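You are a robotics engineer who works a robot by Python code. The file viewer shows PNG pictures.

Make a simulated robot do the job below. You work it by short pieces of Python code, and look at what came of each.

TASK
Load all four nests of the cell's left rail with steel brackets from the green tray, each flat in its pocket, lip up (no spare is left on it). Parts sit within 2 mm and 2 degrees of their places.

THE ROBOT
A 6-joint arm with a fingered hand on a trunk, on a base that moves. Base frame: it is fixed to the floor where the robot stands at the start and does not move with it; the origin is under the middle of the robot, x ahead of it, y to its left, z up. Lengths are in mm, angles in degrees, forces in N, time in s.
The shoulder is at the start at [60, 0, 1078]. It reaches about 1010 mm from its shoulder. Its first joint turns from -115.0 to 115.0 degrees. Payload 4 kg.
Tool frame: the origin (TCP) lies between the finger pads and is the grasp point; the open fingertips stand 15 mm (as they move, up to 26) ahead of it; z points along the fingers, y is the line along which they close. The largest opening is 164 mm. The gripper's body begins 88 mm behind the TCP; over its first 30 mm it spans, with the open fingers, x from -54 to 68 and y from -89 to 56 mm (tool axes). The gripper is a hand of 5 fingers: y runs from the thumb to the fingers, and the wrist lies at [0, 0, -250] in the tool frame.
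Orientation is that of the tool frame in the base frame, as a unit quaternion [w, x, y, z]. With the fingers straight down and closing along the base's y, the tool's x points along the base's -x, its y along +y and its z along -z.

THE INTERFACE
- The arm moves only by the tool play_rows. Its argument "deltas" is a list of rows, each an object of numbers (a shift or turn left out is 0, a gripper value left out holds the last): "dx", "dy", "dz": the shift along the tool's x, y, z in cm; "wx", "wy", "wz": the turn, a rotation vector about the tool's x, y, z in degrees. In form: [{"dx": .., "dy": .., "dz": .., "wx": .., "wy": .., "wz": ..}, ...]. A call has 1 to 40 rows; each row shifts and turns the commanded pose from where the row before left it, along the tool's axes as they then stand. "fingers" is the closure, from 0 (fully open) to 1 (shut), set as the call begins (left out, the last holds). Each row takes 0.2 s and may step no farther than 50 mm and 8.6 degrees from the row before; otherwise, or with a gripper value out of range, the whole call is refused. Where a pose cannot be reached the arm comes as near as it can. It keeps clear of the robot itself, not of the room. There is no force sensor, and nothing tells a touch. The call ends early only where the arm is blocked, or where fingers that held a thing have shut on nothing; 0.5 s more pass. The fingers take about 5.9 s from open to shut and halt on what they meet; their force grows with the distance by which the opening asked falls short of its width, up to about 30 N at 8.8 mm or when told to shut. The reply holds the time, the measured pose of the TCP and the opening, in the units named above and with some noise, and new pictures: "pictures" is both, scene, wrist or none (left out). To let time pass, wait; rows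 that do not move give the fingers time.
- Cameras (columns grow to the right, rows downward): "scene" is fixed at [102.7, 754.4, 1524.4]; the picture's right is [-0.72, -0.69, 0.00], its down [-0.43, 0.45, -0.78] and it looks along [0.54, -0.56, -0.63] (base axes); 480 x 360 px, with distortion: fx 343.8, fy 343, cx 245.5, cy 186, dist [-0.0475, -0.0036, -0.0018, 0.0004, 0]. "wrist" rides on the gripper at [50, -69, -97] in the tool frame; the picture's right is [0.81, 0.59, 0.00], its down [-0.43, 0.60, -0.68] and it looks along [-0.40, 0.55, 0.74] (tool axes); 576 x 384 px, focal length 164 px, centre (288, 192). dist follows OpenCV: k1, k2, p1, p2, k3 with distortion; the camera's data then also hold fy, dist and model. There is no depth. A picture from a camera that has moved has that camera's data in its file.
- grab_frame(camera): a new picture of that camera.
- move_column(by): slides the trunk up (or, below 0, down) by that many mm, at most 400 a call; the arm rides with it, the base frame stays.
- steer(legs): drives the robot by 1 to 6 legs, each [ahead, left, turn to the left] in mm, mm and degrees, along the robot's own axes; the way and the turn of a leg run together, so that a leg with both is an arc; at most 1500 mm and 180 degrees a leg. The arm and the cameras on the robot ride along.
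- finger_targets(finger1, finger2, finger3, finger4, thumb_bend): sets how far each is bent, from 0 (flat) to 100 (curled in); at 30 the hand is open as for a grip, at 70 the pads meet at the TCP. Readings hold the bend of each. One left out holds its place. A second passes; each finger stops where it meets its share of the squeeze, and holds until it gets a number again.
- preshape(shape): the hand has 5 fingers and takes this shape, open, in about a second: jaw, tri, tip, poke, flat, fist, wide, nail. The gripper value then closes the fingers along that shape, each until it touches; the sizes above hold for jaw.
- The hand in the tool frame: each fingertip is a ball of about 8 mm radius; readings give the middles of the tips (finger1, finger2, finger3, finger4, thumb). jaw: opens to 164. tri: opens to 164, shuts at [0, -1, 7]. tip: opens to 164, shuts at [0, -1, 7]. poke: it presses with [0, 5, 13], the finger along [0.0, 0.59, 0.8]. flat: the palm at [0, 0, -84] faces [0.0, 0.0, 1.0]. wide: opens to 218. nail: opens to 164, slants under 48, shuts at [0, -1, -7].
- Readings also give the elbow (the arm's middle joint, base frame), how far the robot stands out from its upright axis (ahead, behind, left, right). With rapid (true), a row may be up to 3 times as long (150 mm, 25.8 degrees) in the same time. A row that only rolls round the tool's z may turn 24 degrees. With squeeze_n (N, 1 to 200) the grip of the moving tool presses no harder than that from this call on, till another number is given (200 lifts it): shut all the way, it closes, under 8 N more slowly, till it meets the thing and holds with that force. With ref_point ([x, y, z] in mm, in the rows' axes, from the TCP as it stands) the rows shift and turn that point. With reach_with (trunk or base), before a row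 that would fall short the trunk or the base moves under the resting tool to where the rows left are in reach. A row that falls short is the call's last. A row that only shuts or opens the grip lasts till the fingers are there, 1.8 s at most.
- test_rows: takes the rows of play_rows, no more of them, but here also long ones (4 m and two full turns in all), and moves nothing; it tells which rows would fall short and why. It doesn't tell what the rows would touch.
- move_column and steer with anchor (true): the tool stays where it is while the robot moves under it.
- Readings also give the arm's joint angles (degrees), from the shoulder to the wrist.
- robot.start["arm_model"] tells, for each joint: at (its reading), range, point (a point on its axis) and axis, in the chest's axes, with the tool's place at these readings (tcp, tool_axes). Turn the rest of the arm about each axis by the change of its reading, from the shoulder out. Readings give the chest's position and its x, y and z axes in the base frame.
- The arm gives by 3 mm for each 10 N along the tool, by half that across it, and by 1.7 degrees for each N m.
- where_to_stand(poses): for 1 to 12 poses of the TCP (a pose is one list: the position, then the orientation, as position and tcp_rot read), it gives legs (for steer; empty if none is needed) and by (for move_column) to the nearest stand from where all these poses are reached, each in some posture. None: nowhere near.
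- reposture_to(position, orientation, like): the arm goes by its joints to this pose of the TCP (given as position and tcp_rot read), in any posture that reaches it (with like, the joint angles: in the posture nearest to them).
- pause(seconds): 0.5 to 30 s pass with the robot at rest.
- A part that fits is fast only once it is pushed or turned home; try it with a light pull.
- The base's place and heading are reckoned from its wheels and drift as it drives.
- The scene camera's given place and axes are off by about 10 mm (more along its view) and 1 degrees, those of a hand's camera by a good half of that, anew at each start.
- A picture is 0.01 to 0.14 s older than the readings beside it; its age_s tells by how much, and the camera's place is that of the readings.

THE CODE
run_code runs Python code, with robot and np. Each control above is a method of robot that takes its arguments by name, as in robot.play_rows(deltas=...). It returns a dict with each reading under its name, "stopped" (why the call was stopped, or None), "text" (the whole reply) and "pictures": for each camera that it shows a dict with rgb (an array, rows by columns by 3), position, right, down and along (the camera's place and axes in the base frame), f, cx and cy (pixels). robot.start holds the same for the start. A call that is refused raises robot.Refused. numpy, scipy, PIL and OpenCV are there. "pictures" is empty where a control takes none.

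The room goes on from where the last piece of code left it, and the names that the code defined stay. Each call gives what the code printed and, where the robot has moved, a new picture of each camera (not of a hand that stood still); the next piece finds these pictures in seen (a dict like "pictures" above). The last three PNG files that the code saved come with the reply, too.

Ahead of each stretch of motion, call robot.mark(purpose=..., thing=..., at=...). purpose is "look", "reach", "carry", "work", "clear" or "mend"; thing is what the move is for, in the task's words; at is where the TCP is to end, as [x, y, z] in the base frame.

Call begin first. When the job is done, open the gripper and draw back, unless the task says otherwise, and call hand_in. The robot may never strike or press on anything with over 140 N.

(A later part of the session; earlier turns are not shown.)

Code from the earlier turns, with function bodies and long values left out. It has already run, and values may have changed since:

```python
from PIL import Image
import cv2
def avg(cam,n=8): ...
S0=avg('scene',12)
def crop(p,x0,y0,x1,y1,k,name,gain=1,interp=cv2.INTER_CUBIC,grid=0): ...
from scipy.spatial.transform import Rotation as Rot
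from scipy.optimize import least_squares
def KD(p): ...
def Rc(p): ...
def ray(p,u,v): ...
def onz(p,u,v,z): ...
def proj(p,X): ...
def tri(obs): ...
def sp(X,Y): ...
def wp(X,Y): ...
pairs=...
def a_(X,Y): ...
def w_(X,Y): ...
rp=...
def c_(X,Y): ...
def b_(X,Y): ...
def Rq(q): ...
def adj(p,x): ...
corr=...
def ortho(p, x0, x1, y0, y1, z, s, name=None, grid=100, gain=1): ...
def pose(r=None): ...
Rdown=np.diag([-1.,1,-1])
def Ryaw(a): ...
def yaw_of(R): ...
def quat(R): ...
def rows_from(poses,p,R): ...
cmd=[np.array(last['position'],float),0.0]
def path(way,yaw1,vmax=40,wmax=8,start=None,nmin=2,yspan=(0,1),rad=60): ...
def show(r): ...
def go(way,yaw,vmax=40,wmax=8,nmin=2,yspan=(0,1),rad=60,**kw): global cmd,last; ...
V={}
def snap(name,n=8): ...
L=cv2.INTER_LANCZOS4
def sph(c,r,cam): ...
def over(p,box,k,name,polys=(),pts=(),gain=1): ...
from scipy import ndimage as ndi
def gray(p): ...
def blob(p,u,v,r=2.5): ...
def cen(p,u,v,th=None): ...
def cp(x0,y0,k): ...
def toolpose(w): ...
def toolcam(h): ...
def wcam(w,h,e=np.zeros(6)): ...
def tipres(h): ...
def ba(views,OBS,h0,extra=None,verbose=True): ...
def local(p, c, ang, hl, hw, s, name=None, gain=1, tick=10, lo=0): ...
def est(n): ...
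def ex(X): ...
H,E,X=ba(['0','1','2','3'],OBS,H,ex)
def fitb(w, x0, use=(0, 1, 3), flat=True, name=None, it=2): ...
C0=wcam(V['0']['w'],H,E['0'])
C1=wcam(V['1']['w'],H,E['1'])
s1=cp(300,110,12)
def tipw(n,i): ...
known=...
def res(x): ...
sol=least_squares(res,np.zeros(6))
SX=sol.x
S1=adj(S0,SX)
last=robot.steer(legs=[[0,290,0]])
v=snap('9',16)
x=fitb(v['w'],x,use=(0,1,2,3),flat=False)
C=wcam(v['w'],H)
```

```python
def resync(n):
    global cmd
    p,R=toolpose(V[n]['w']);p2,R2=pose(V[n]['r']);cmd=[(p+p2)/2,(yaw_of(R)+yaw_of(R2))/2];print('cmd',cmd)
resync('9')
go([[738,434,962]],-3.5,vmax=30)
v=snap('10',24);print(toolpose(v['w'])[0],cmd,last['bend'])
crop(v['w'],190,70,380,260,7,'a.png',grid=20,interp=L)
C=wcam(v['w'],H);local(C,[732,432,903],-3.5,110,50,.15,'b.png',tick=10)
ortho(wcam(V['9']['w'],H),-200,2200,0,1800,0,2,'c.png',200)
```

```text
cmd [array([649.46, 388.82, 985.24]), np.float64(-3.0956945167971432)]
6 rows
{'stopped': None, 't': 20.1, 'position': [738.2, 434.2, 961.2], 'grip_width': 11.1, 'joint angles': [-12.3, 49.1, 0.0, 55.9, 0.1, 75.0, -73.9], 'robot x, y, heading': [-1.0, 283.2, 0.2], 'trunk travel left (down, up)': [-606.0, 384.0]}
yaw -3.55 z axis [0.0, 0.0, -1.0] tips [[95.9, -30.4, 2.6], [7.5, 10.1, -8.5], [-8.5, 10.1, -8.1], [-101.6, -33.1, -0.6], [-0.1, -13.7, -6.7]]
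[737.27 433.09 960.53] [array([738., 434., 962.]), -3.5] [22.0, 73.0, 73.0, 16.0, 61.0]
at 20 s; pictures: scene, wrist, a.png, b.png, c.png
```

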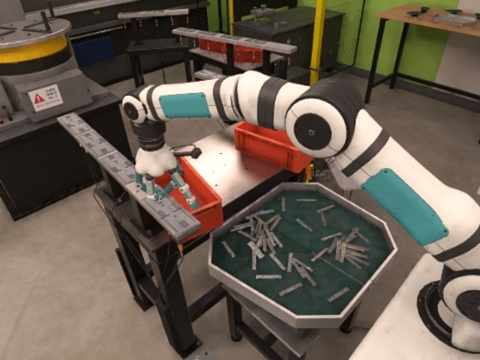

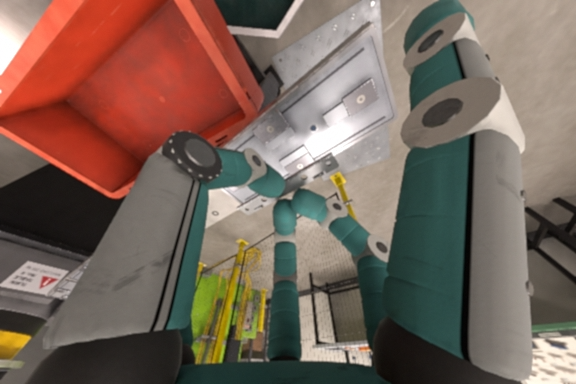

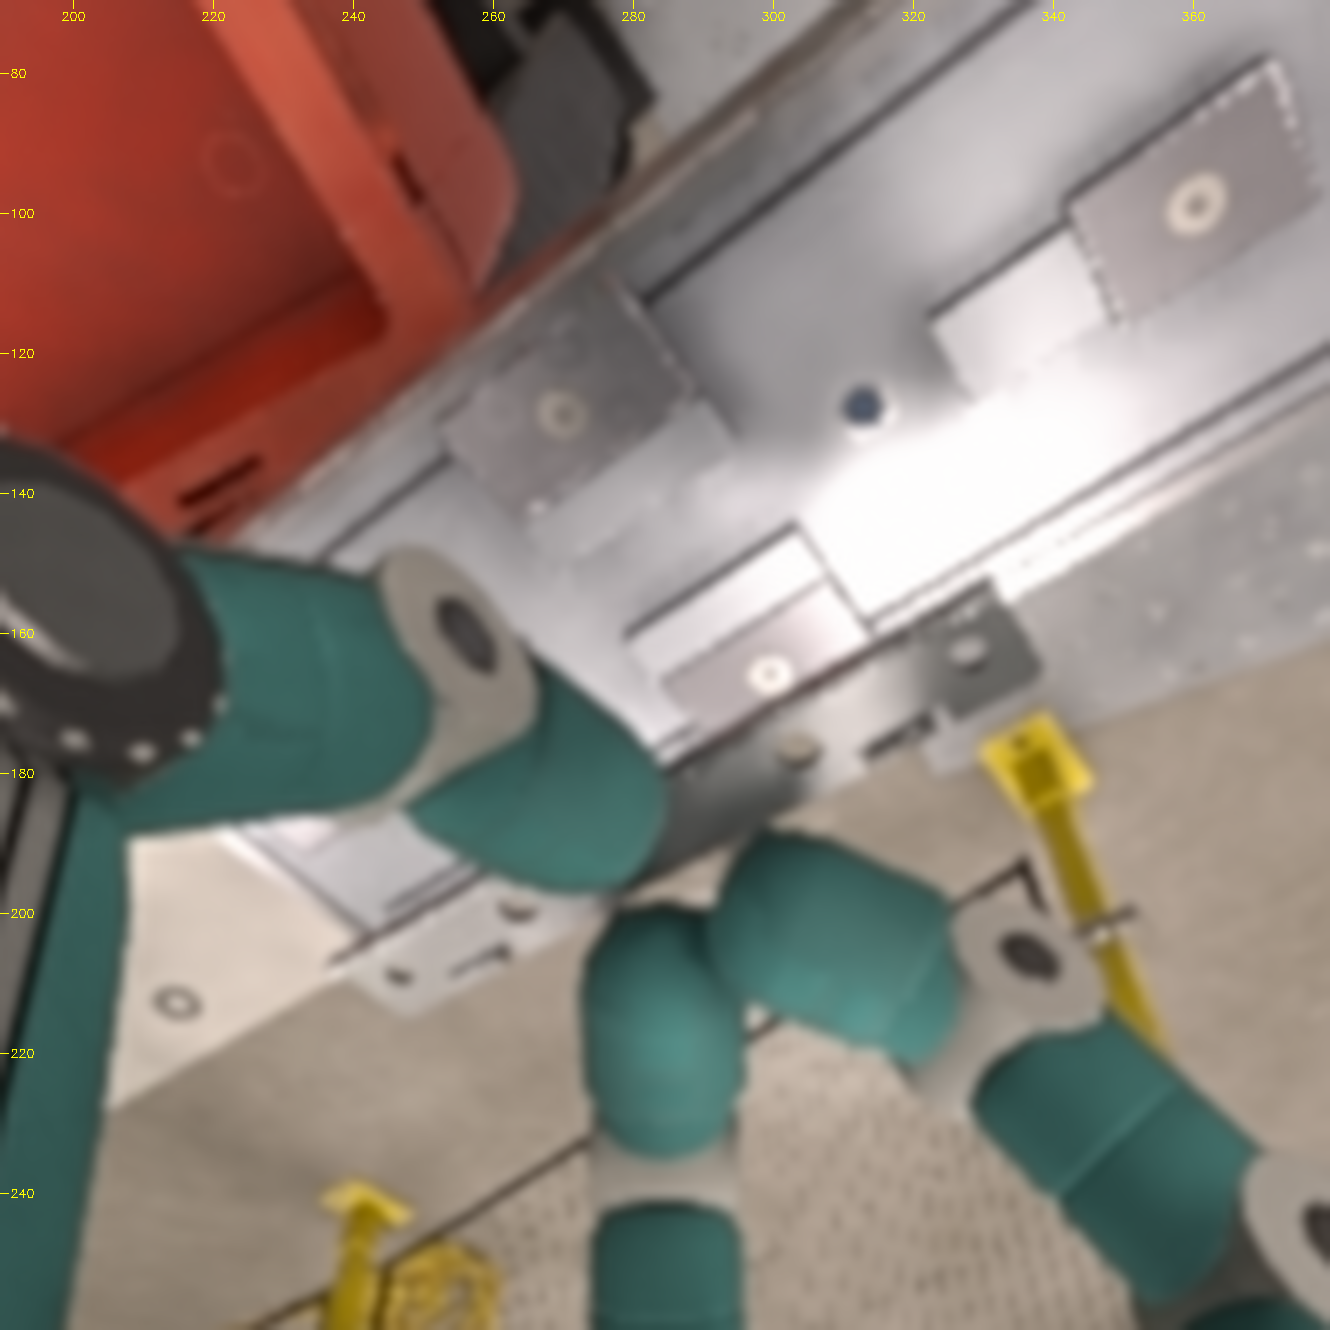

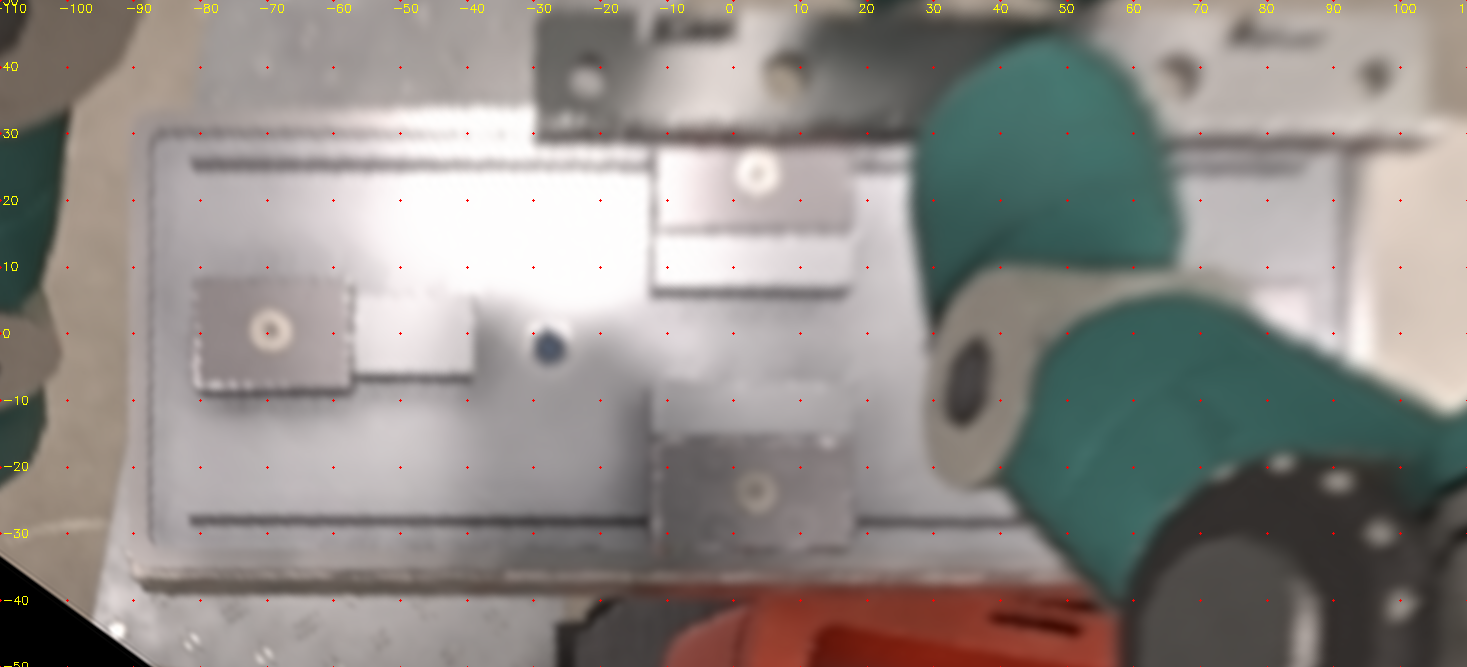

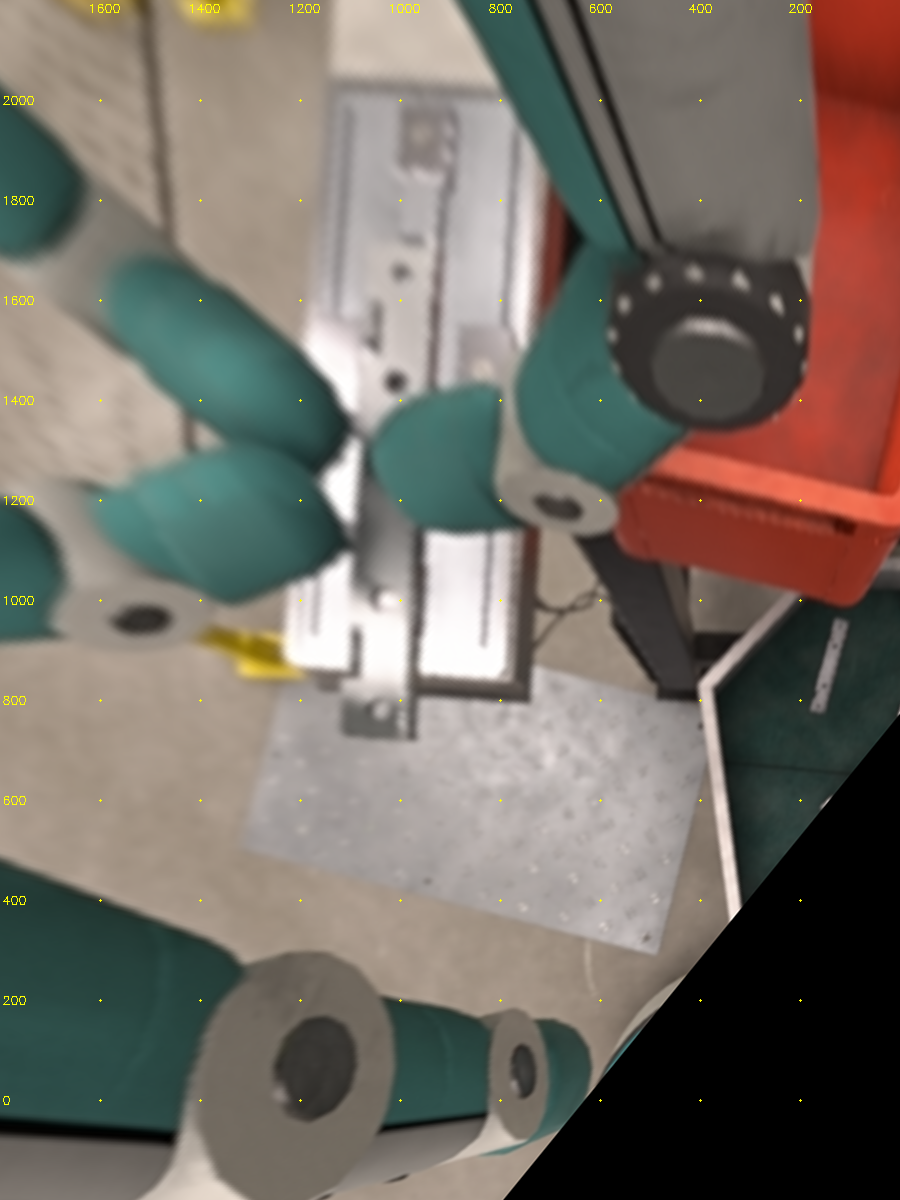

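```python
go([cmd[0]+[-1.6,1.0,-28]],-4.1,vmax=15)
v=snap('11',24);print(toolpose(v['w'])[0],cmd,last['bend'])
crop(v['w'],200,80,410,240,7,'a.png',grid=20,interp=L)
C=wcam(v['w'],H);local(C,[732,432,903],-3.5,110,50,.15,'b.png',tick=10)
ims=[local(S1,[xx,yy,903],-3.5,110,40,.25,tick=20,gain=2,lo=70) for xx,yy in[(735,432),(1020,415),(1225,403),(1430,390)]]
Image.fromarray(np.vstack(ims)).save('c.png')
```

```text
2 rows
{'stopped': None, 't': 20.9, 'position': [738.1, 433.6, 932.9], 'grip_width': 11.1, 'joint angles': [-12.4, 50.3, 0.0, 57.8, 0.1, 71.9, -73.4], 'robot x, y, heading': [-1.0, 283.2, 0.2], 'trunk travel left (down, up)': [-606.0, 384.0]}
yaw -4.24 z axis [-0.002, 0.0001, -1.0] tips [[95.9, -30.4, 2.6], [7.5, 10.1, -8.5], [-8.5, 10.1, -8.1], [-101.6, -33.1, -0.6], [-0.1, -13.7, -6.7]]
[737.35 433.56 933.1 ] [array([736.4, 435. , 934. ]), -4.1] [22.0, 73.0, 73.0, 16.0, 61.0]
at 21 s; pictures: scene, wrist, a.png, b.png, c.png
```

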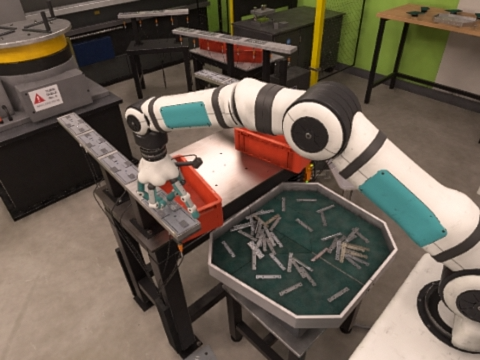

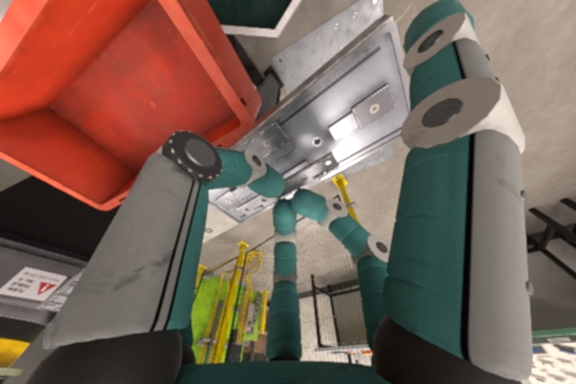

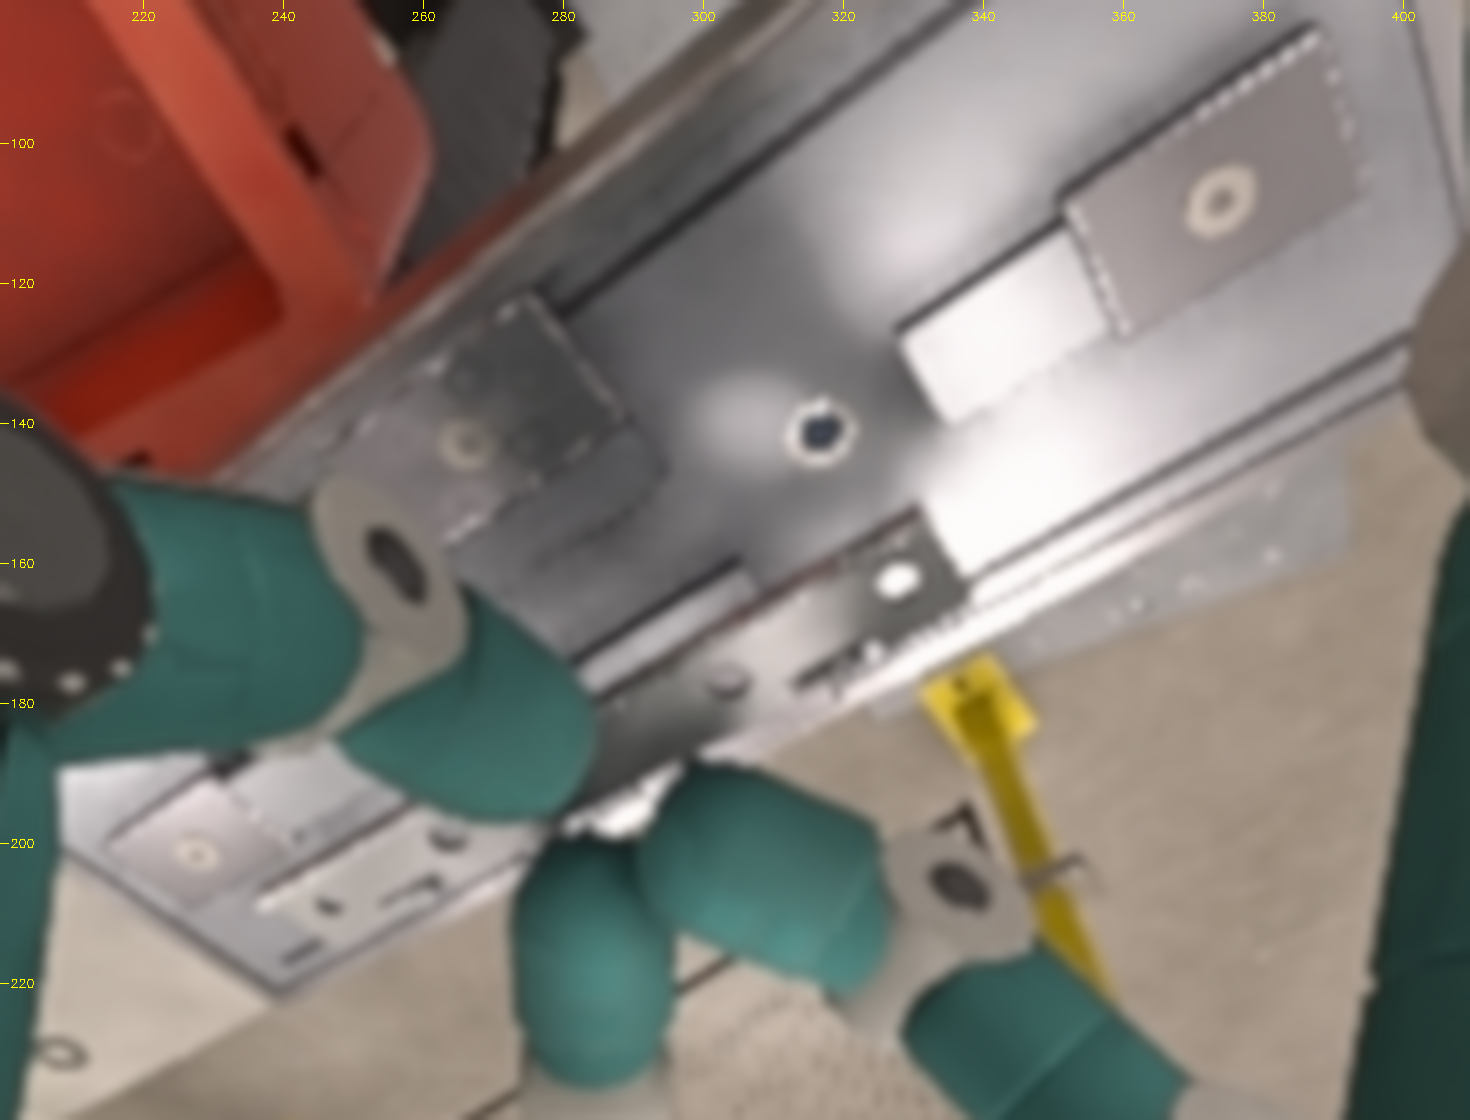

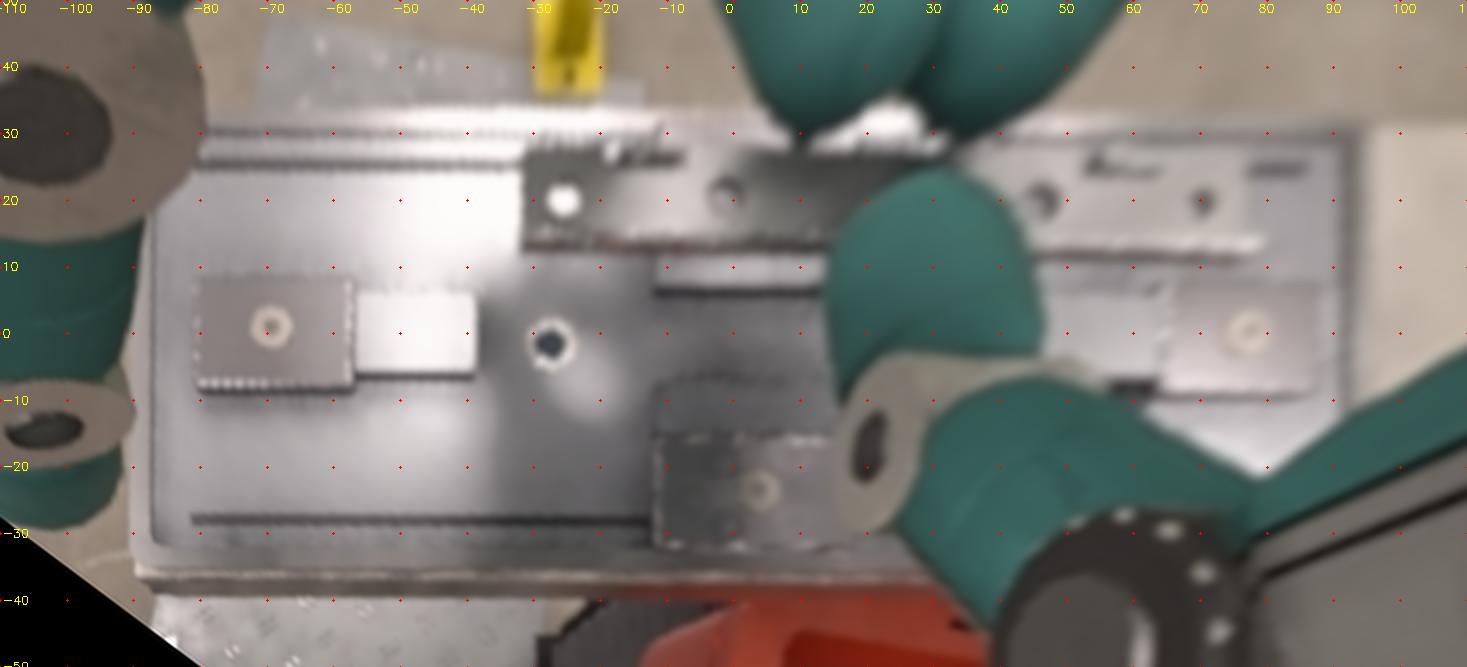

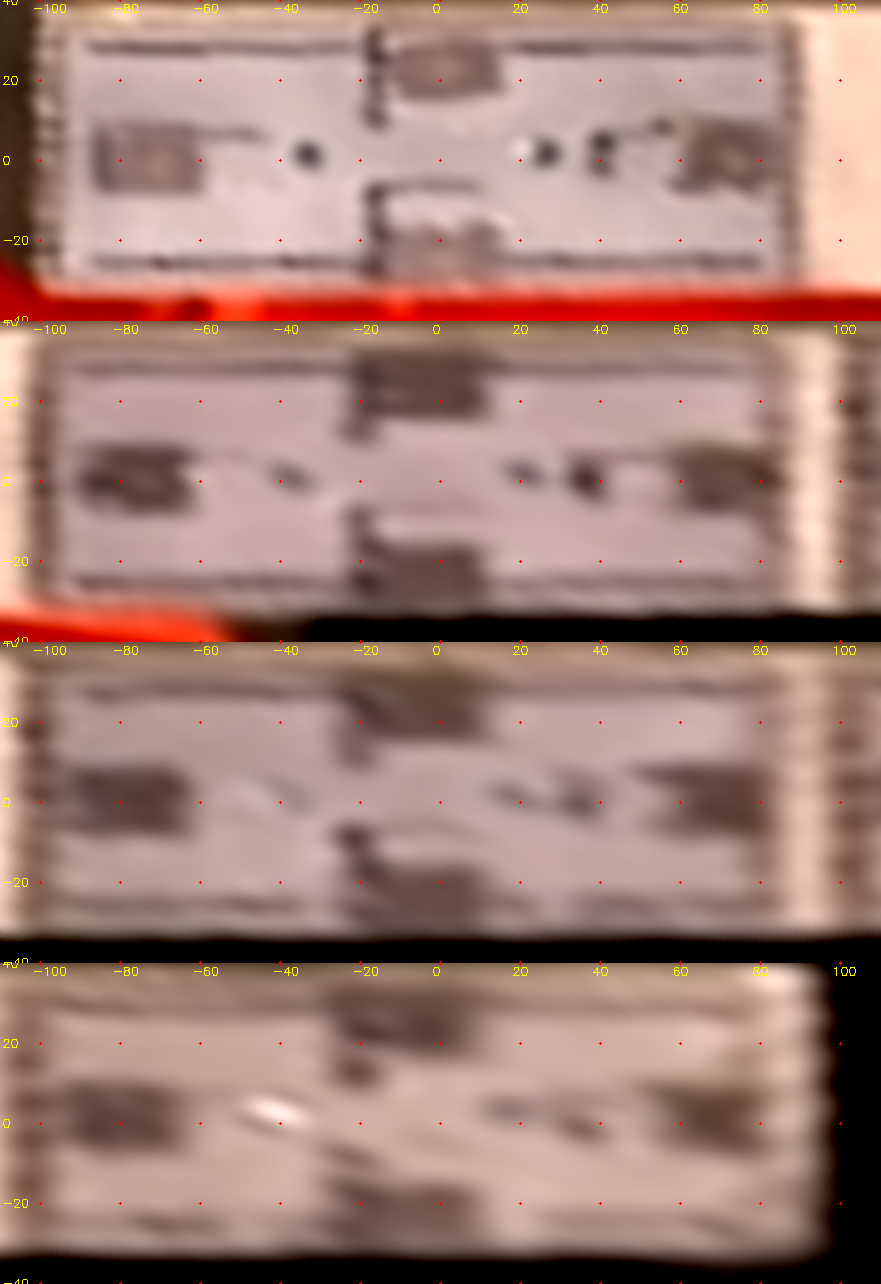

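```python
import matplotlib; matplotlib.use('Agg')
```

```text
Traceback (most recent call last):
  File "code23", line 2, in <module>
    import matplotlib; matplotlib.use('Agg')
    ^^^^^^^^^^^^^^^^^
ModuleNotFoundError: No module named 'matplotlib'
at 21 s; pictures: none, as the robot has not moved
```

```python
def frame(c,ang):
    a=np.radians(ang);return np.array(c,float),np.array([[np.cos(a),-np.sin(a),0],[np.sin(a),np.cos(a),0],[0,0,1]])
def samp(p,P):
    uv=proj(p,P);return ndi.map_coordinates(gray(p),[uv[:,1],uv[:,0]],order=3,mode='nearest')
def prof(p,fr,axis,t,across):
    c,R=fr;A=np.linspace(*across,25);T,Aa=np.meshgrid(t,A)
    P=np.c_[T.ravel(),Aa.ravel(),0*T.ravel()] if axis==0 else np.c_[Aa.ravel(),T.ravel(),0*T.ravel()]
    return samp(p,c+P@R.T).reshape(T.shape).mean(0)
def edges(p,fr,axis,rng,across,th=5):
    t=np.arange(*rng,.05);g=prof(p,fr,axis,t,across);d=ndi.gaussian_filter1d(g,2,order=1)/.05;a=np.abs(d)
    i=np.nonzero((a[1:-1]>a[:-2])&(a[1:-1]>=a[2:])&(a[1:-1]>th))[0]+1
    return [(round(float(t[k]),2),int(d[k])) for k in i]
def ring(p,fr,x,y,r=4.5,srch=1.5):
    c,R=fr;rr=np.arange(.5,r,.4);th=np.linspace(0,2*np.pi,32,endpoint=False)
    G=np.array([[a*np.cos(t),a*np.sin(t),0] for a in rr for t in th]);g=ndi.spline_filter(gray(p))
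    A=np.c_[np.kron(np.eye(len(rr)),np.ones((32,1))),G[:,:2]];Pj=np.eye(len(G))-A@np.linalg.pinv(A);A0=np.c_[np.ones(len(G)),G[:,:2]];P0=np.eye(len(G))-A0@np.linalg.pinv(A0)
    def f(q):
        uv=proj(p,c+(G+[q[0],q[1],0])@R.T);s=ndi.map_coordinates(g,[uv[:,1],uv[:,0]],order=3,prefilter=False,mode='nearest');return Pj@s/np.linalg.norm(P0@s)
    best=min(((x+i,y+j) for i in np.arange(-srch,srch+.1,.5) for j in np.arange(-srch,srch+.1,.5)),key=lambda q:np.linalg.norm(f(q)))
    s=least_squares(f,best,diff_step=None);return s.x,np.linalg.norm(s.fun)
fr=frame([732,432,903],-3.5)
for n in('10','11'):
    C=wcam(V[n]['w'],H);print(n,'cam',fr[1].T@(C['position']-fr[0]))
    for nm,q in[('sA',(-69.5,.5)),('sB',(3.6,-23.5)),('sC',(3.6,24)),('sD',(77.5,.3)),('sen',(-27.6,-1.8))]: print(nm,ring(C,fr,*q))
    for ac in[(-80,-74),(-54,-42),(-21,-16),(-8,-1),(8,13)]: print('y edges',ac,edges(C,fr,1,(-42,36),ac))
    for ac in[(-4,4),(-13,-9),(8,11),(-26,-18),(-28.2,-27.6)]: print('x edges',ac,edges(C,fr,0,(-95,25),ac,8))
C=wcam(V['11']['w'],H);print(edges(C,fr,0,(45,100),(-6,-4),5),edges(C,fr,0,(75,100),(24.3,25),5),edges(C,fr,1,(-15,36),(81,85)),edges(C,fr,1,(-15,10),(57,62)))
Image.fromarray(np.vstack([local(wcam(V[n]['w'],H),[712,433.2,903],-3.5,45,16,.06,tick=5) for n in('10','11')])).save('a.png')
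```

```text
10 cam [-41.55 -59.93 144.77]
sA (array([-69.43,   0.52]), np.float64(0.14857432017326663))
sB (array([  3.29, -23.57]), np.float64(0.36887107133891217))
sC (array([ 3.54, 23.88]), np.float64(0.30643269357507813))
sD (array([75.57,  2.2 ]), np.float64(0.6967393017081447))
sen (array([-27.67,  -2.  ]), np.float64(0.17937483643679084))
y edges (-80, -74) [(-39.25, -64), (-36.75, 33), (-35.05, 23), (-32.25, 8), (-28.8, -54), (-27.25, 61), (-12.2, -12), (-9.7, -37), (-8.4, 65), (-7.0, -27), (8.5, 15), (24.35, -42), (26.35, 34), (29.25, -25), (30.95, 17)]
y edges (-54, -42) [(-39.3, -62), (-37.05, 29), (-35.1, 22), (-30.7, 7), (-28.85, -50), (-27.35, 59), (-10.5, -10), (-7.5, -46), (-5.95, 77), (24.3, -55), (26.25, 51), (29.0, -25), (30.7, 24), (33.8, -40)]
y edges (-21, -16) [(-41.8, -6), (-39.8, 18), (-37.15, 30), (-35.65, -19), (-32.25, 9), (-28.95, -37), (-27.4, 41), (2.0, 12), (24.2, -42), (26.0, 34), (28.4, -67), (30.6, 10)]
y edges (-8, -1) [(-41.8, -8), (-40.0, 6), (-37.45, 27), (-35.8, -13), (-32.75, 6), (-15.0, 26), (-6.9, 11), (5.2, -47), (7.05, 73), (14.7, -40), (16.5, 25), (28.05, -64), (30.9, 45)]
y edges (8, 13) [(-37.45, 16), (-35.45, 11), (-31.95, 16), (-17.0, 10), (-14.75, 17), (-7.1, -13), (5.1, -33), (7.0, 56), (14.8, -30), (16.9, 8), (28.05, -40), (31.3, 19)]
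x edges (-4, 4) [(-90.8, 16), (-88.0, -22), (-86.95, 22), (-81.0, 10), (-80.0, -21), (-72.25, 21), (-68.65, 10), (-66.6, -16), (-57.9, -9), (-56.75, 44), (-39.1, -38), (-31.75, 11), (-29.6, -26), (-25.75, 24)]
x edges (-13, -9) [(-90.85, 24), (-88.05, -28), (-87.05, 33), (-80.25, -9), (-79.55, -9), (-57.2, 11), (-13.95, -9), (-12.25, 27)]
x edges (8, 11) [(-90.75, 15), (-88.0, -20), (-86.85, 16), (-58.2, 8), (-51.75, 8), (-13.1, -38), (-11.6, 38), (17.55, -9)]
x edges (-26, -18) [(-92.2, 19), (-88.05, -31), (-87.05, 32), (-13.75, -8), (-12.25, 13), (-10.8, -10), (0.6, 8)]
x edges (-28.2, -27.6) [(-94.65, -9), (-93.2, 39), (-90.7, -12), (-88.0, -40), (-87.05, 22), (-85.2, 10), (-81.65, -60), (-12.5, 44), (-10.75, -23), (18.1, -28)]
11 cam [-42.13 -58.82 117.46]
sA (array([-69.36,   1.04]), np.float64(0.11782546199527548))
sB (array([  3.72, -23.43]), np.float64(0.4539788839372686))
sC (array([ 3.84, 26.1 ]), np.float64(0.6286750128009655))
sD (array([77.59,  0.42]), np.float64(0.40074705010716066))
sen (array([-27.42,  -1.58]), np.float64(0.20950208846395793))
y edges (-80, -74) [(-40.8, 8), (-39.5, -93), (-36.6, 54), (-35.6, -32), (-34.75, 9), (-29.95, 7), (-28.75, -47), (-27.0, 58), (-11.9, -14), (-9.3, -49), (-8.1, 95), (-6.75, -45), (8.85, 15), (24.35, -47), (26.3, 36), (29.35, -31), (31.0, 22)]
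y edges (-54, -42) [(-39.6, -85), (-36.9, 42), (-35.85, -19), (-34.95, 23), (-30.3, 7), (-28.85, -50), (-27.2, 62), (-24.9, 5), (-10.1, -12), (-7.15, -79), (-5.75, 112), (6.05, -14), (24.3, -67), (26.2, 59), (29.05, -36), (30.7, 37), (33.85, -43)]
y edges (-21, -16) [(-41.2, -11), (-40.0, 5), (-37.4, 40), (-35.85, -23), (-28.9, -30), (-27.4, 35), (-12.8, 10), (-3.05, -6), (-0.65, -6), (6.9, 6), (11.85, -29), (14.15, 22), (19.0, -5), (24.15, -16), (26.6, 28), (30.25, 41), (33.85, -39)]
y edges (-8, -1) [(-41.75, -17), (-40.25, 12), (-37.35, 38), (-35.65, -34), (-33.15, 9), (-31.3, -11), (-16.6, 11), (-15.35, -5), (-14.15, 6), (-7.2, -8), (-5.7, 8), (5.25, -28), (7.1, 60), (11.6, -41), (14.1, 35), (21.3, -11), (23.15, 11), (33.9, -15)]
y edges (8, 13) [(-39.85, -5), (-37.55, 36), (-36.1, -16), (-35.0, 7), (-32.15, 22), (-30.9, -7), (-20.55, 6), (-16.9, 23), (-15.35, -38), (1.8, -6), (5.25, -32), (7.15, 54), (11.75, -53), (13.85, 25), (20.75, -6), (27.05, 15), (29.75, -22)]
x edges (-4, 4) [(-91.4, 43), (-90.4, 54), (-87.6, -46), (-86.7, 38), (-80.05, -19), (-72.1, 20), (-68.4, 11), (-66.8, -18), (-58.4, 22), (-57.5, -29), (-56.5, 56), (-38.6, -103), (-31.0, 20), (-29.65, -13), (-28.0, -14), (-25.8, 33), (-23.85, -22), (13.9, -28)]
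x edges (-13, -9) [(-89.85, 52), (-87.6, -55), (-86.75, 45), (-79.65, -16), (-64.05, 8), (-57.0, 13), (-41.1, -8), (-39.55, -8), (-38.65, -8), (-35.75, -15), (-25.85, 8), (-17.05, -10), (-12.9, -10), (15.45, -19), (17.25, 22), (20.35, -11), (22.75, 14)]
x edges (8, 11) [(-89.25, 83), (-87.55, -42), (-86.6, 32), (-64.6, 8), (-57.0, 8), (-53.95, 9), (-32.0, -13), (-13.2, -8), (-11.45, 24), (5.15, -8), (13.55, -36)]
x edges (-26, -18) [(-91.75, 42), (-90.8, 36), (-87.65, -62), (-86.85, 45), (-36.25, -11), (-12.05, 16), (-10.65, -17), (1.25, 11), (4.6, 11), (6.9, -8), (17.9, -20), (22.05, 15)]
x edges (-28.2, -27.6) [(-90.7, 49), (-87.55, -88), (-86.75, 32), (-85.85, 8), (-81.4, -66), (-12.15, 44), (-10.65, -26), (1.65, 12), (5.7, 8), (23.35, -32)]
[(48.8, 5), (52.65, 11), (62.7, -7), (64.9, 14), (86.5, -5), (90.55, -16), (93.0, 18)] [(76.95, -21), (86.0, 15), (90.7, -18), (94.25, 21)] [(-10.4, -30), (-8.65, 34), (-6.5, -5), (8.15, 10), (23.3, -25), (25.75, 21), (28.15, -12), (30.45, 13)] [(-13.0, 8), (-9.5, -14), (-6.7, 66), (5.45, -17), (9.75, -15)]
at 21 s; pictures: a.png
```

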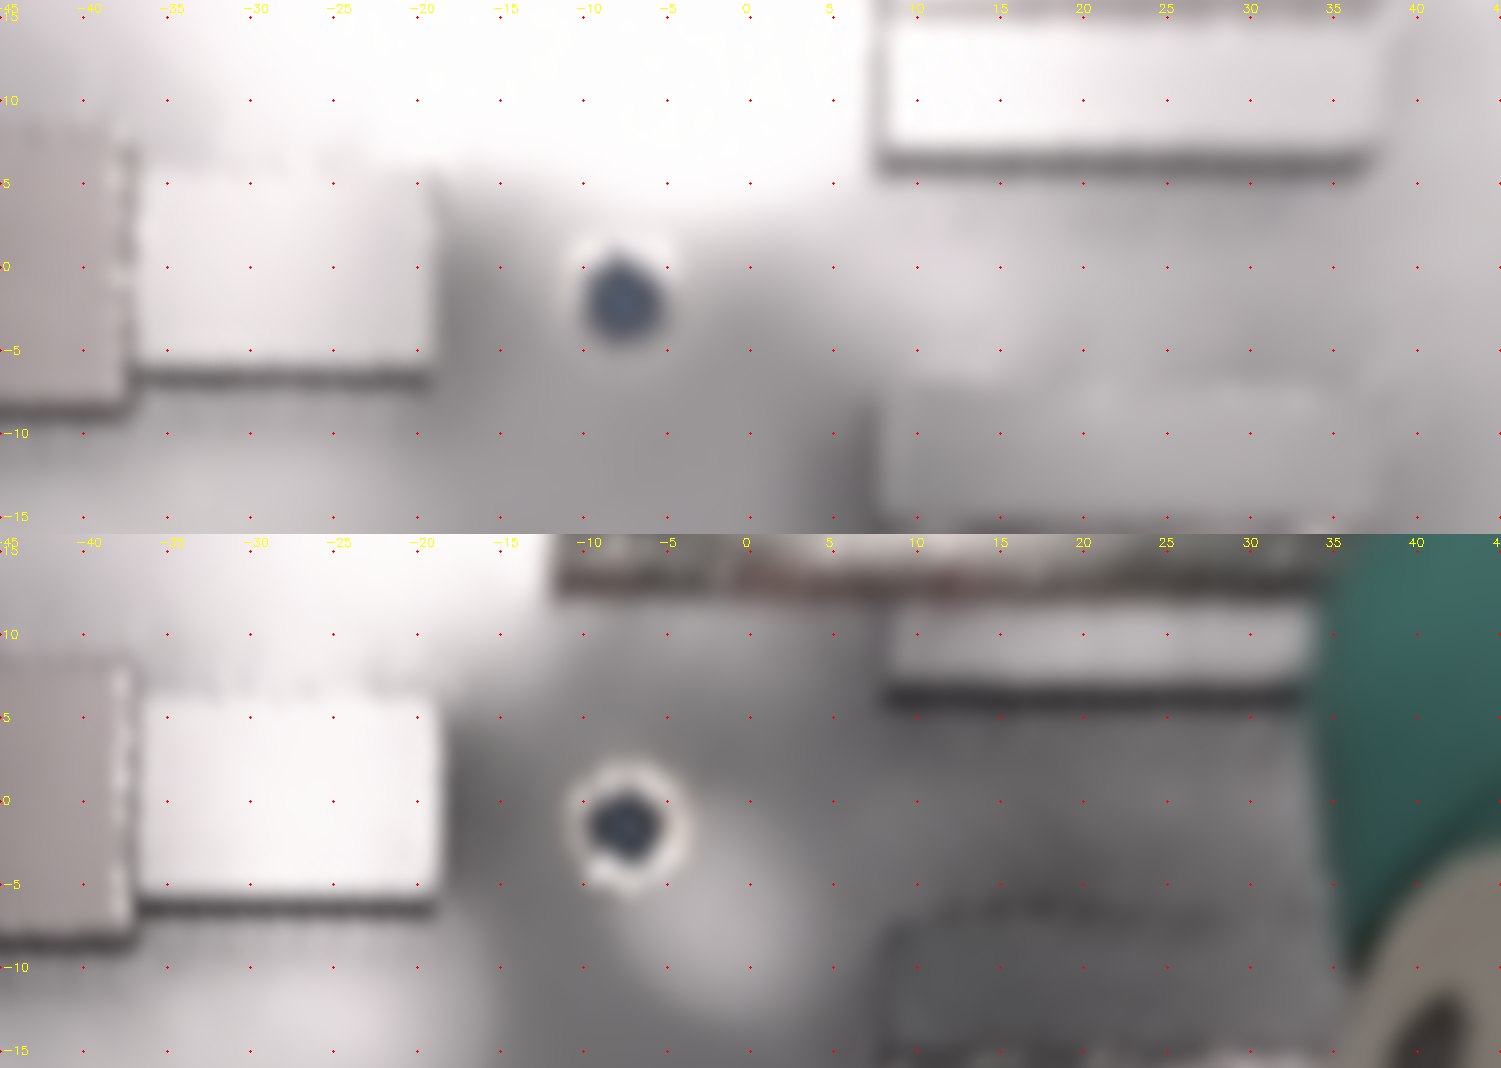

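```python
for n in('5','6','7','8'):
    fitb(V[n]['w'],[0,-2.5,-1.8,-.5,0],use=(0,1,2,3),flat=True);fitb(V[n]['w'],[0,-2.5,-1.8,-.5,0],use=(0,1,2,3),flat=False)
def tc(n):
    c=toolcam(H);c['rgb']=V[n]['w']['rgb']
    q=dict(c);q['position']=Rdown@c['position']
    for k in('right','down','along'):q[k]=Rdown@c[k]
    return q    # camera in an upright hand frame (x ahead, y left, z up, origin TCP)
Image.fromarray(np.vstack([local(tc(n),[0,-2,1.8],0,50,10,.07,tick=5) for n in('5','6','7','8','11')])).save('a.png')
```

```text
bracket in tool [ 0.13 -1.26 -1.86 -0.06 -0.01] res [-0.07  0.14  0.11 -0.23 -0.04  0.01 -0.    0.08] uv [330.21 164.89 305.4  178.91 264.78 201.25 247.68 210.63]
bracket in tool [ 0.33 -1.67 -2.44 -0.57 -0.77] res [ 0.01  0.11  0.01 -0.17 -0.1   0.03  0.08  0.02] uv [330.21 164.89 305.4  178.91 264.78 201.25 247.68 210.63]
bracket in tool [-0.42 -1.94 -1.54 -0.42 -0.  ] res [-0.02  0.21  0.04 -0.32 -0.04  0.04  0.02  0.09] uv [328.57 163.98 304.07 178.32 263.76 200.79 246.82 210.28]
bracket in tool [-0.25 -2.28 -2.04 -0.86 -0.66] res [ 0.05  0.18 -0.04 -0.27 -0.1   0.06  0.09  0.03] uv [328.57 163.98 304.07 178.32 263.76 200.79 246.82 210.28]
bracket in tool [-0.46 -1.95 -0.77  0.14 -0.01] res [-0.23  0.12  0.34 -0.21 -0.04 -0.01 -0.07  0.12] uv [328.74 163.79 303.77 177.69 263.67 199.98 246.73 209.28]
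bracket in tool [-0.02 -2.8  -2.02 -0.93 -1.63] res [-0.05  0.05  0.12 -0.08 -0.17  0.04  0.1  -0.01] uv [328.74 163.79 303.77 177.69 263.67 199.98 246.73 209.28]
bracket in tool [-0.66 -2.05 -0.28  0.14 -0.02] res [-0.23  0.35  0.32 -0.6   0.04  0.12 -0.12  0.15] uv [328.23 163.2  303.4  177.68 263.37 199.42 246.62 208.81]
bracket in tool [ 0.   -3.32 -2.15 -1.42 -2.38] res [ 0.03  0.24 -0.   -0.41 -0.16  0.2   0.13 -0.03] uv [328.23 163.2  303.4  177.68 263.37 199.42 246.62 208.81]
at 21 s; pictures: a.png
```

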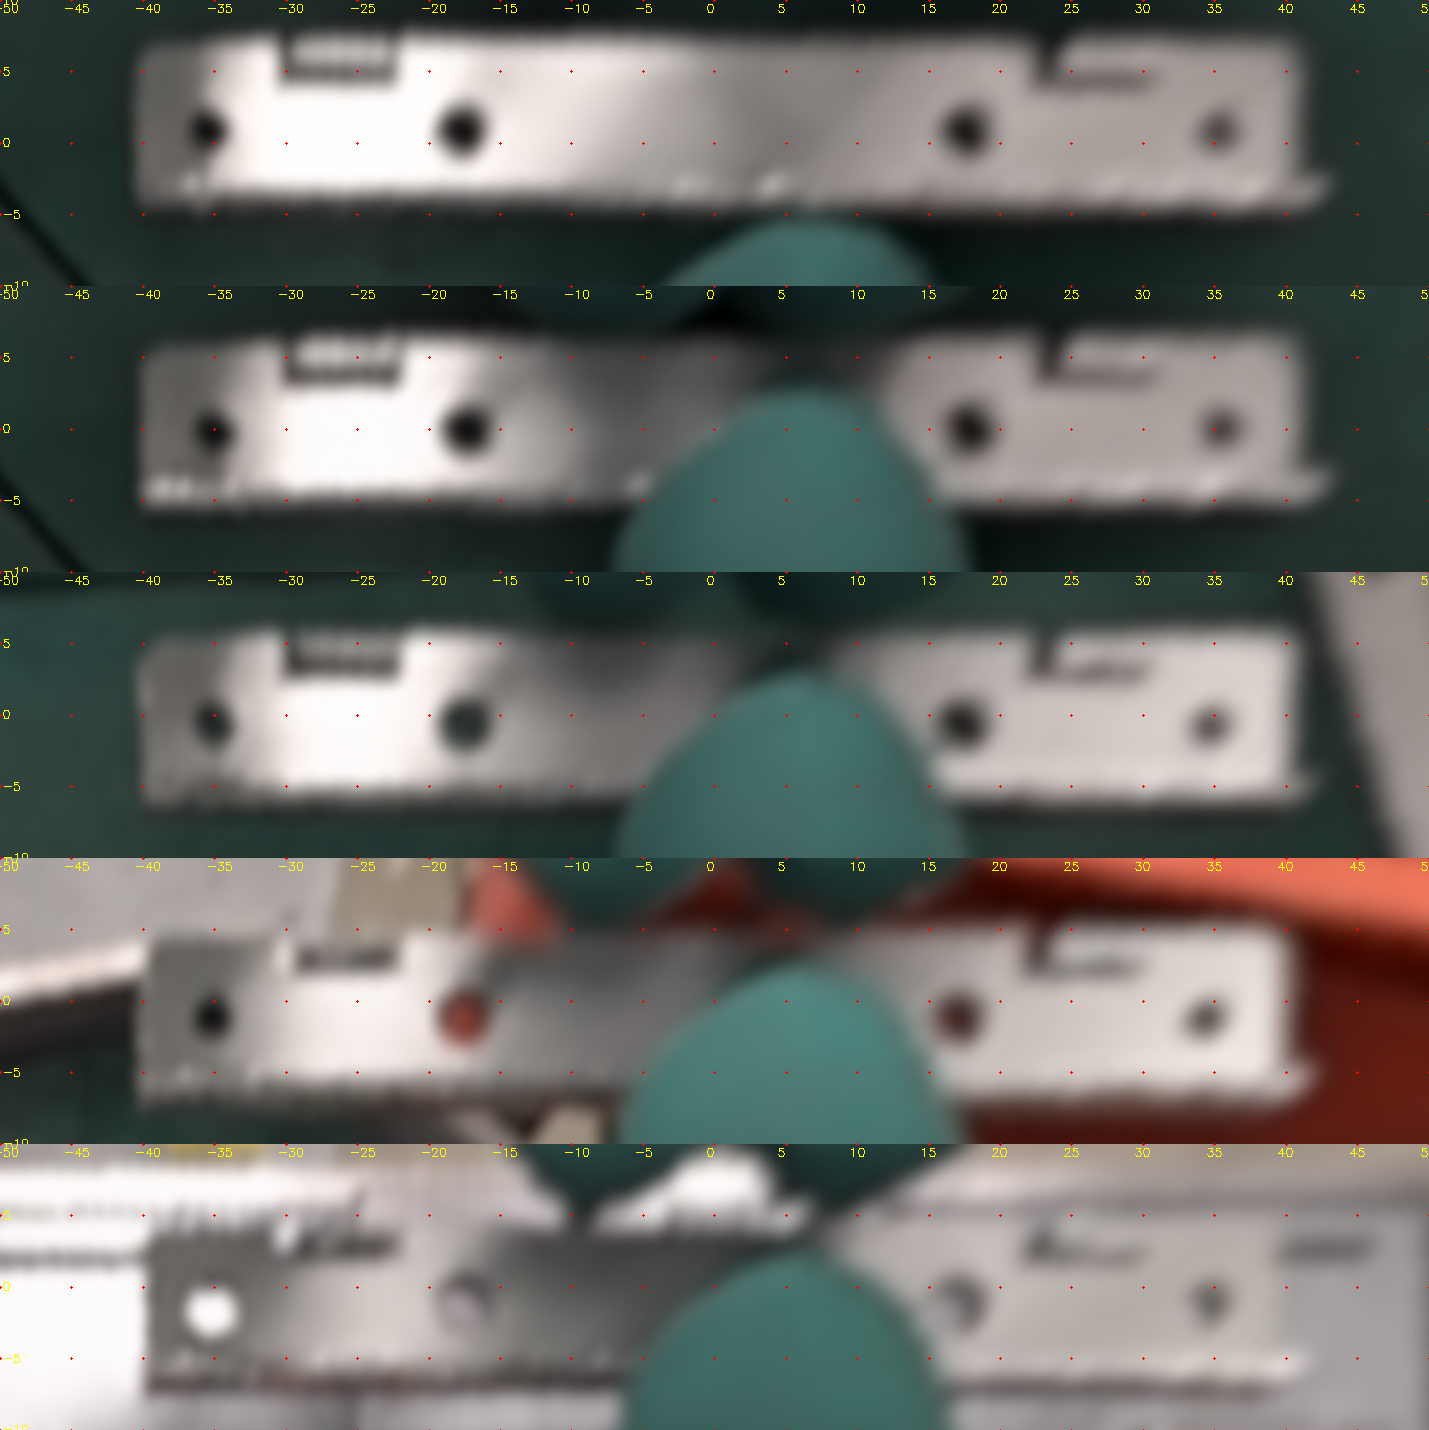

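```python
NM=dict(a=71.4,b=23.17,hs=4.55,g=26.9,s=30.1,sy=-.3)
def fingermask(w):
    r=w['rgb'];m=((r[...,1]-r[...,0])>7)
    m=ndi.binary_closing(m,iterations=3);m=m.astype(np.uint8)
    cv2.fillPoly(m,[np.array([[232,207],[331,149],[342,167],[248,217]]),np.array([[160,130],[205,130],[255,145],[270,163],[262,185],[205,195],[205,384],[0,384]]),np.array([[399,0],[575,0],[575,383],[380,383],[385,220],[399,135]])],1)
    return ndi.binary_dilation(m,iterations=2)
def nestfeat(C,x,mask=None,srch=1.5):
    mask=fingermask(C) if mask is None else mask
    def vis(P):
        uv=np.round(proj(C,P)).astype(int)
        return (uv>=1).all() and (uv<[575,383]).all() and not mask[uv[:,1],uv[:,0]].any()
    out=[]
    for nm,q,r in[('A',(-NM['a'],0,NM['hs']),4.4),('D',(NM['a'],0,NM['hs']),4.4),('B',(0,-NM['b'],NM['hs']),4.4),('C',(0,NM['b'],NM['hs']),4.4),('s',(-NM['s'],NM['sy'],0),4.4),('t',(NM['s'],NM['sy'],0),4.4)]:
        fr=frame([x[0],x[1],x[2]+q[2]],x[3]);P=fr[0]+(np.array([q[0],q[1],0])+r*np.array([[1,0,0],[-1,0,0],[0,1,0],[0,-1,0],[0,0,0]]))@fr[1].T
        if not vis(P):continue
        c,e=ring(C,fr,q[0],q[1],r,srch)
        if e<.55: out.append((nm,np.array(q),proj(C,fr[0]+fr[1]@[c[0],c[1],0])[0],.1+.4*e))
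    fr=frame(x[:3],x[3])
    for sg in(-1,1):
        for xx in(-76,-62,-48,-34,-23,24,38,52,64,76):
            y=sg*NM['g'];P=fr[0]+np.array([[xx+i,y+j,0] for i in(-4,0,4) for j in(-2,2)])@fr[1].T
            if not vis(P):continue
            t=np.arange(y-srch-1.5,y+srch+1.5,.05);g=prof(C,fr,1,t,(xx-4,xx+4));d=ndi.gaussian_filter1d(g,10,order=2,mode='nearest');k=25+np.argmax(d[25:-25])
            if 25<k<len(t)-26 and d[k]/.0025>6: out.append(('g',np.array([xx,y,0]),proj(C,fr[0]+fr[1]@[xx,t[k],0])[0],.15))
    return out
def fitn(n,x0,srch=2,verbose=True,mask=None,tilt=.15):
    C=tc(n);x=np.array(x0,float)[:4]
    for it in range(2):
        Fs=nestfeat(C,x,mask,srch=srch if it==0 else 1)
        def f(x):
            c,R=frame(x[:3],x[3]);R=R@Rot.from_rotvec(np.radians([x[4],x[5],0])).as_matrix();o=[]
            for nm,q,uv,s in Fs:
                O,d=ray(C,*uv);O=R.T@(O-c);d=R.T@d;e=(O+d*(q[2]-O[2])/d[2]-q)/s
                o+=[e[1]] if nm=='g' else list(e[:2])
            return np.r_[o,x[4:]/tilt]
        s=least_squares(f,np.r_[x,0,0],loss='soft_l1');x=s.x[:4]
    if verbose: print(n,'nest in hand',s.x,'sd',np.sqrt(np.diag(np.linalg.inv(s.jac.T@s.jac)))[:4],''.join(k[0] for k in Fs),'\n res',np.round(s.fun,1))
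    return x
def tohand(n,c,ang):
    p,R=est(n);return np.r_[Rdown@R.T@(np.array(c)-p),ang-yaw_of(R)]
def toworld(n,x):
    p,R=est(n);return np.r_[p+R@Rdown@x[:3],x[3]+yaw_of(R)]
for n in('10','11'):
    xn=fitn(n,tohand(n,[734.8,430.3,901.8],-3.7));print(toworld(n,xn))
```

```text
10 nest in hand [ -2.55  -2.65 -59.09  -0.13   0.01   0.  ] sd [0.14 0.16 0.33 0.15] ABgggggggg 
 res [ 0.2  0.2 -0.3 -0.3 -0.2 -0.2  0.1  0.1  0.1 -0.1 -0.1  0.3  0.1  0. ]
[734.47 430.8  901.43  -3.7 ]
11 nest in hand [ -2.34  -2.94 -31.37   0.45  -0.02  -0.08] sd [0.11 0.12 0.19 0.12] ADBsgggggggg 
 res [ 0.   0.4  0.3  0.2 -0.9 -0.9  0.2  1.1  0.1  0.1 -0.3  0.  -0.  -0.5
 -0.2 -0.  -0.1 -0.6]
[734.74 430.85 901.73  -3.72]
at 21 s; pictures: none, as the robot has not moved
```

```python
def corr_move(xn,bh,dz,gain=1,**kw):
    d=Rot.from_euler('z',cmd[1],degrees=True).apply([gain*(xn[0]-bh[0]),gain*(xn[1]-bh[1]),dz])
    print('move',d,xn[3]-bh[3]);go([cmd[0]+d],cmd[1]+gain*(xn[3]-bh[3]),**kw)
bh=np.array([.66,-2.05,.2,-.14])
corr_move(xn,bh,xn[2]+14.5,vmax=10)
v=snap('12',24);print(last['bend'])
xn=fitn('12',[bh[0],bh[1],-14.5,bh[3]]);print(toworld('12',xn))
crop(v['w'],200,90,420,250,7,'a.png',grid=20,interp=L)
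crop(v['s'],125,150,215,240,11,'b.png',grid=10)
```

```text
move [ -3.06  -0.68 -16.87] 0.5927539164490196
2 rows
{'stopped': None, 't': 21.7, 'position': [736.1, 433.4, 916.8], 'grip_width': 11.2, 'joint angles': [-12.4, 50.4, 0.0, 59.9, 0.1, 69.7, -73.9], 'robot x, y, heading': [-1.0, 283.2, 0.2], 'trunk travel left (down, up)': [-606.0, 384.0]}
yaw -3.55 z axis [-0.004, 0.0001, -1.0] tips [[95.9, -30.4, 2.6], [7.0, 10.3, -7.1], [-7.7, 9.1, -6.9], [-101.6, -33.1, -0.6], [-0.1, -13.7, -7.9]]
[22.0, 73.0, 73.0, 16.0, 61.0]
12 nest in hand [  0.96  -2.01 -14.56  -0.07  -0.05  -0.02] sd [0.16 0.11 0.16 0.09] ADgggggggggggg 
 res [-0.1  0.3  0.2  0.2 -0.3 -0.  -0.   0.3  0.3 -0.4  0.5  0.1 -0.9 -0.1
  0.2 -0.2 -0.3 -0.1]
[734.08 430.59 902.83  -3.58]
at 22 s; pictures: scene, wrist, a.png, b.png
```

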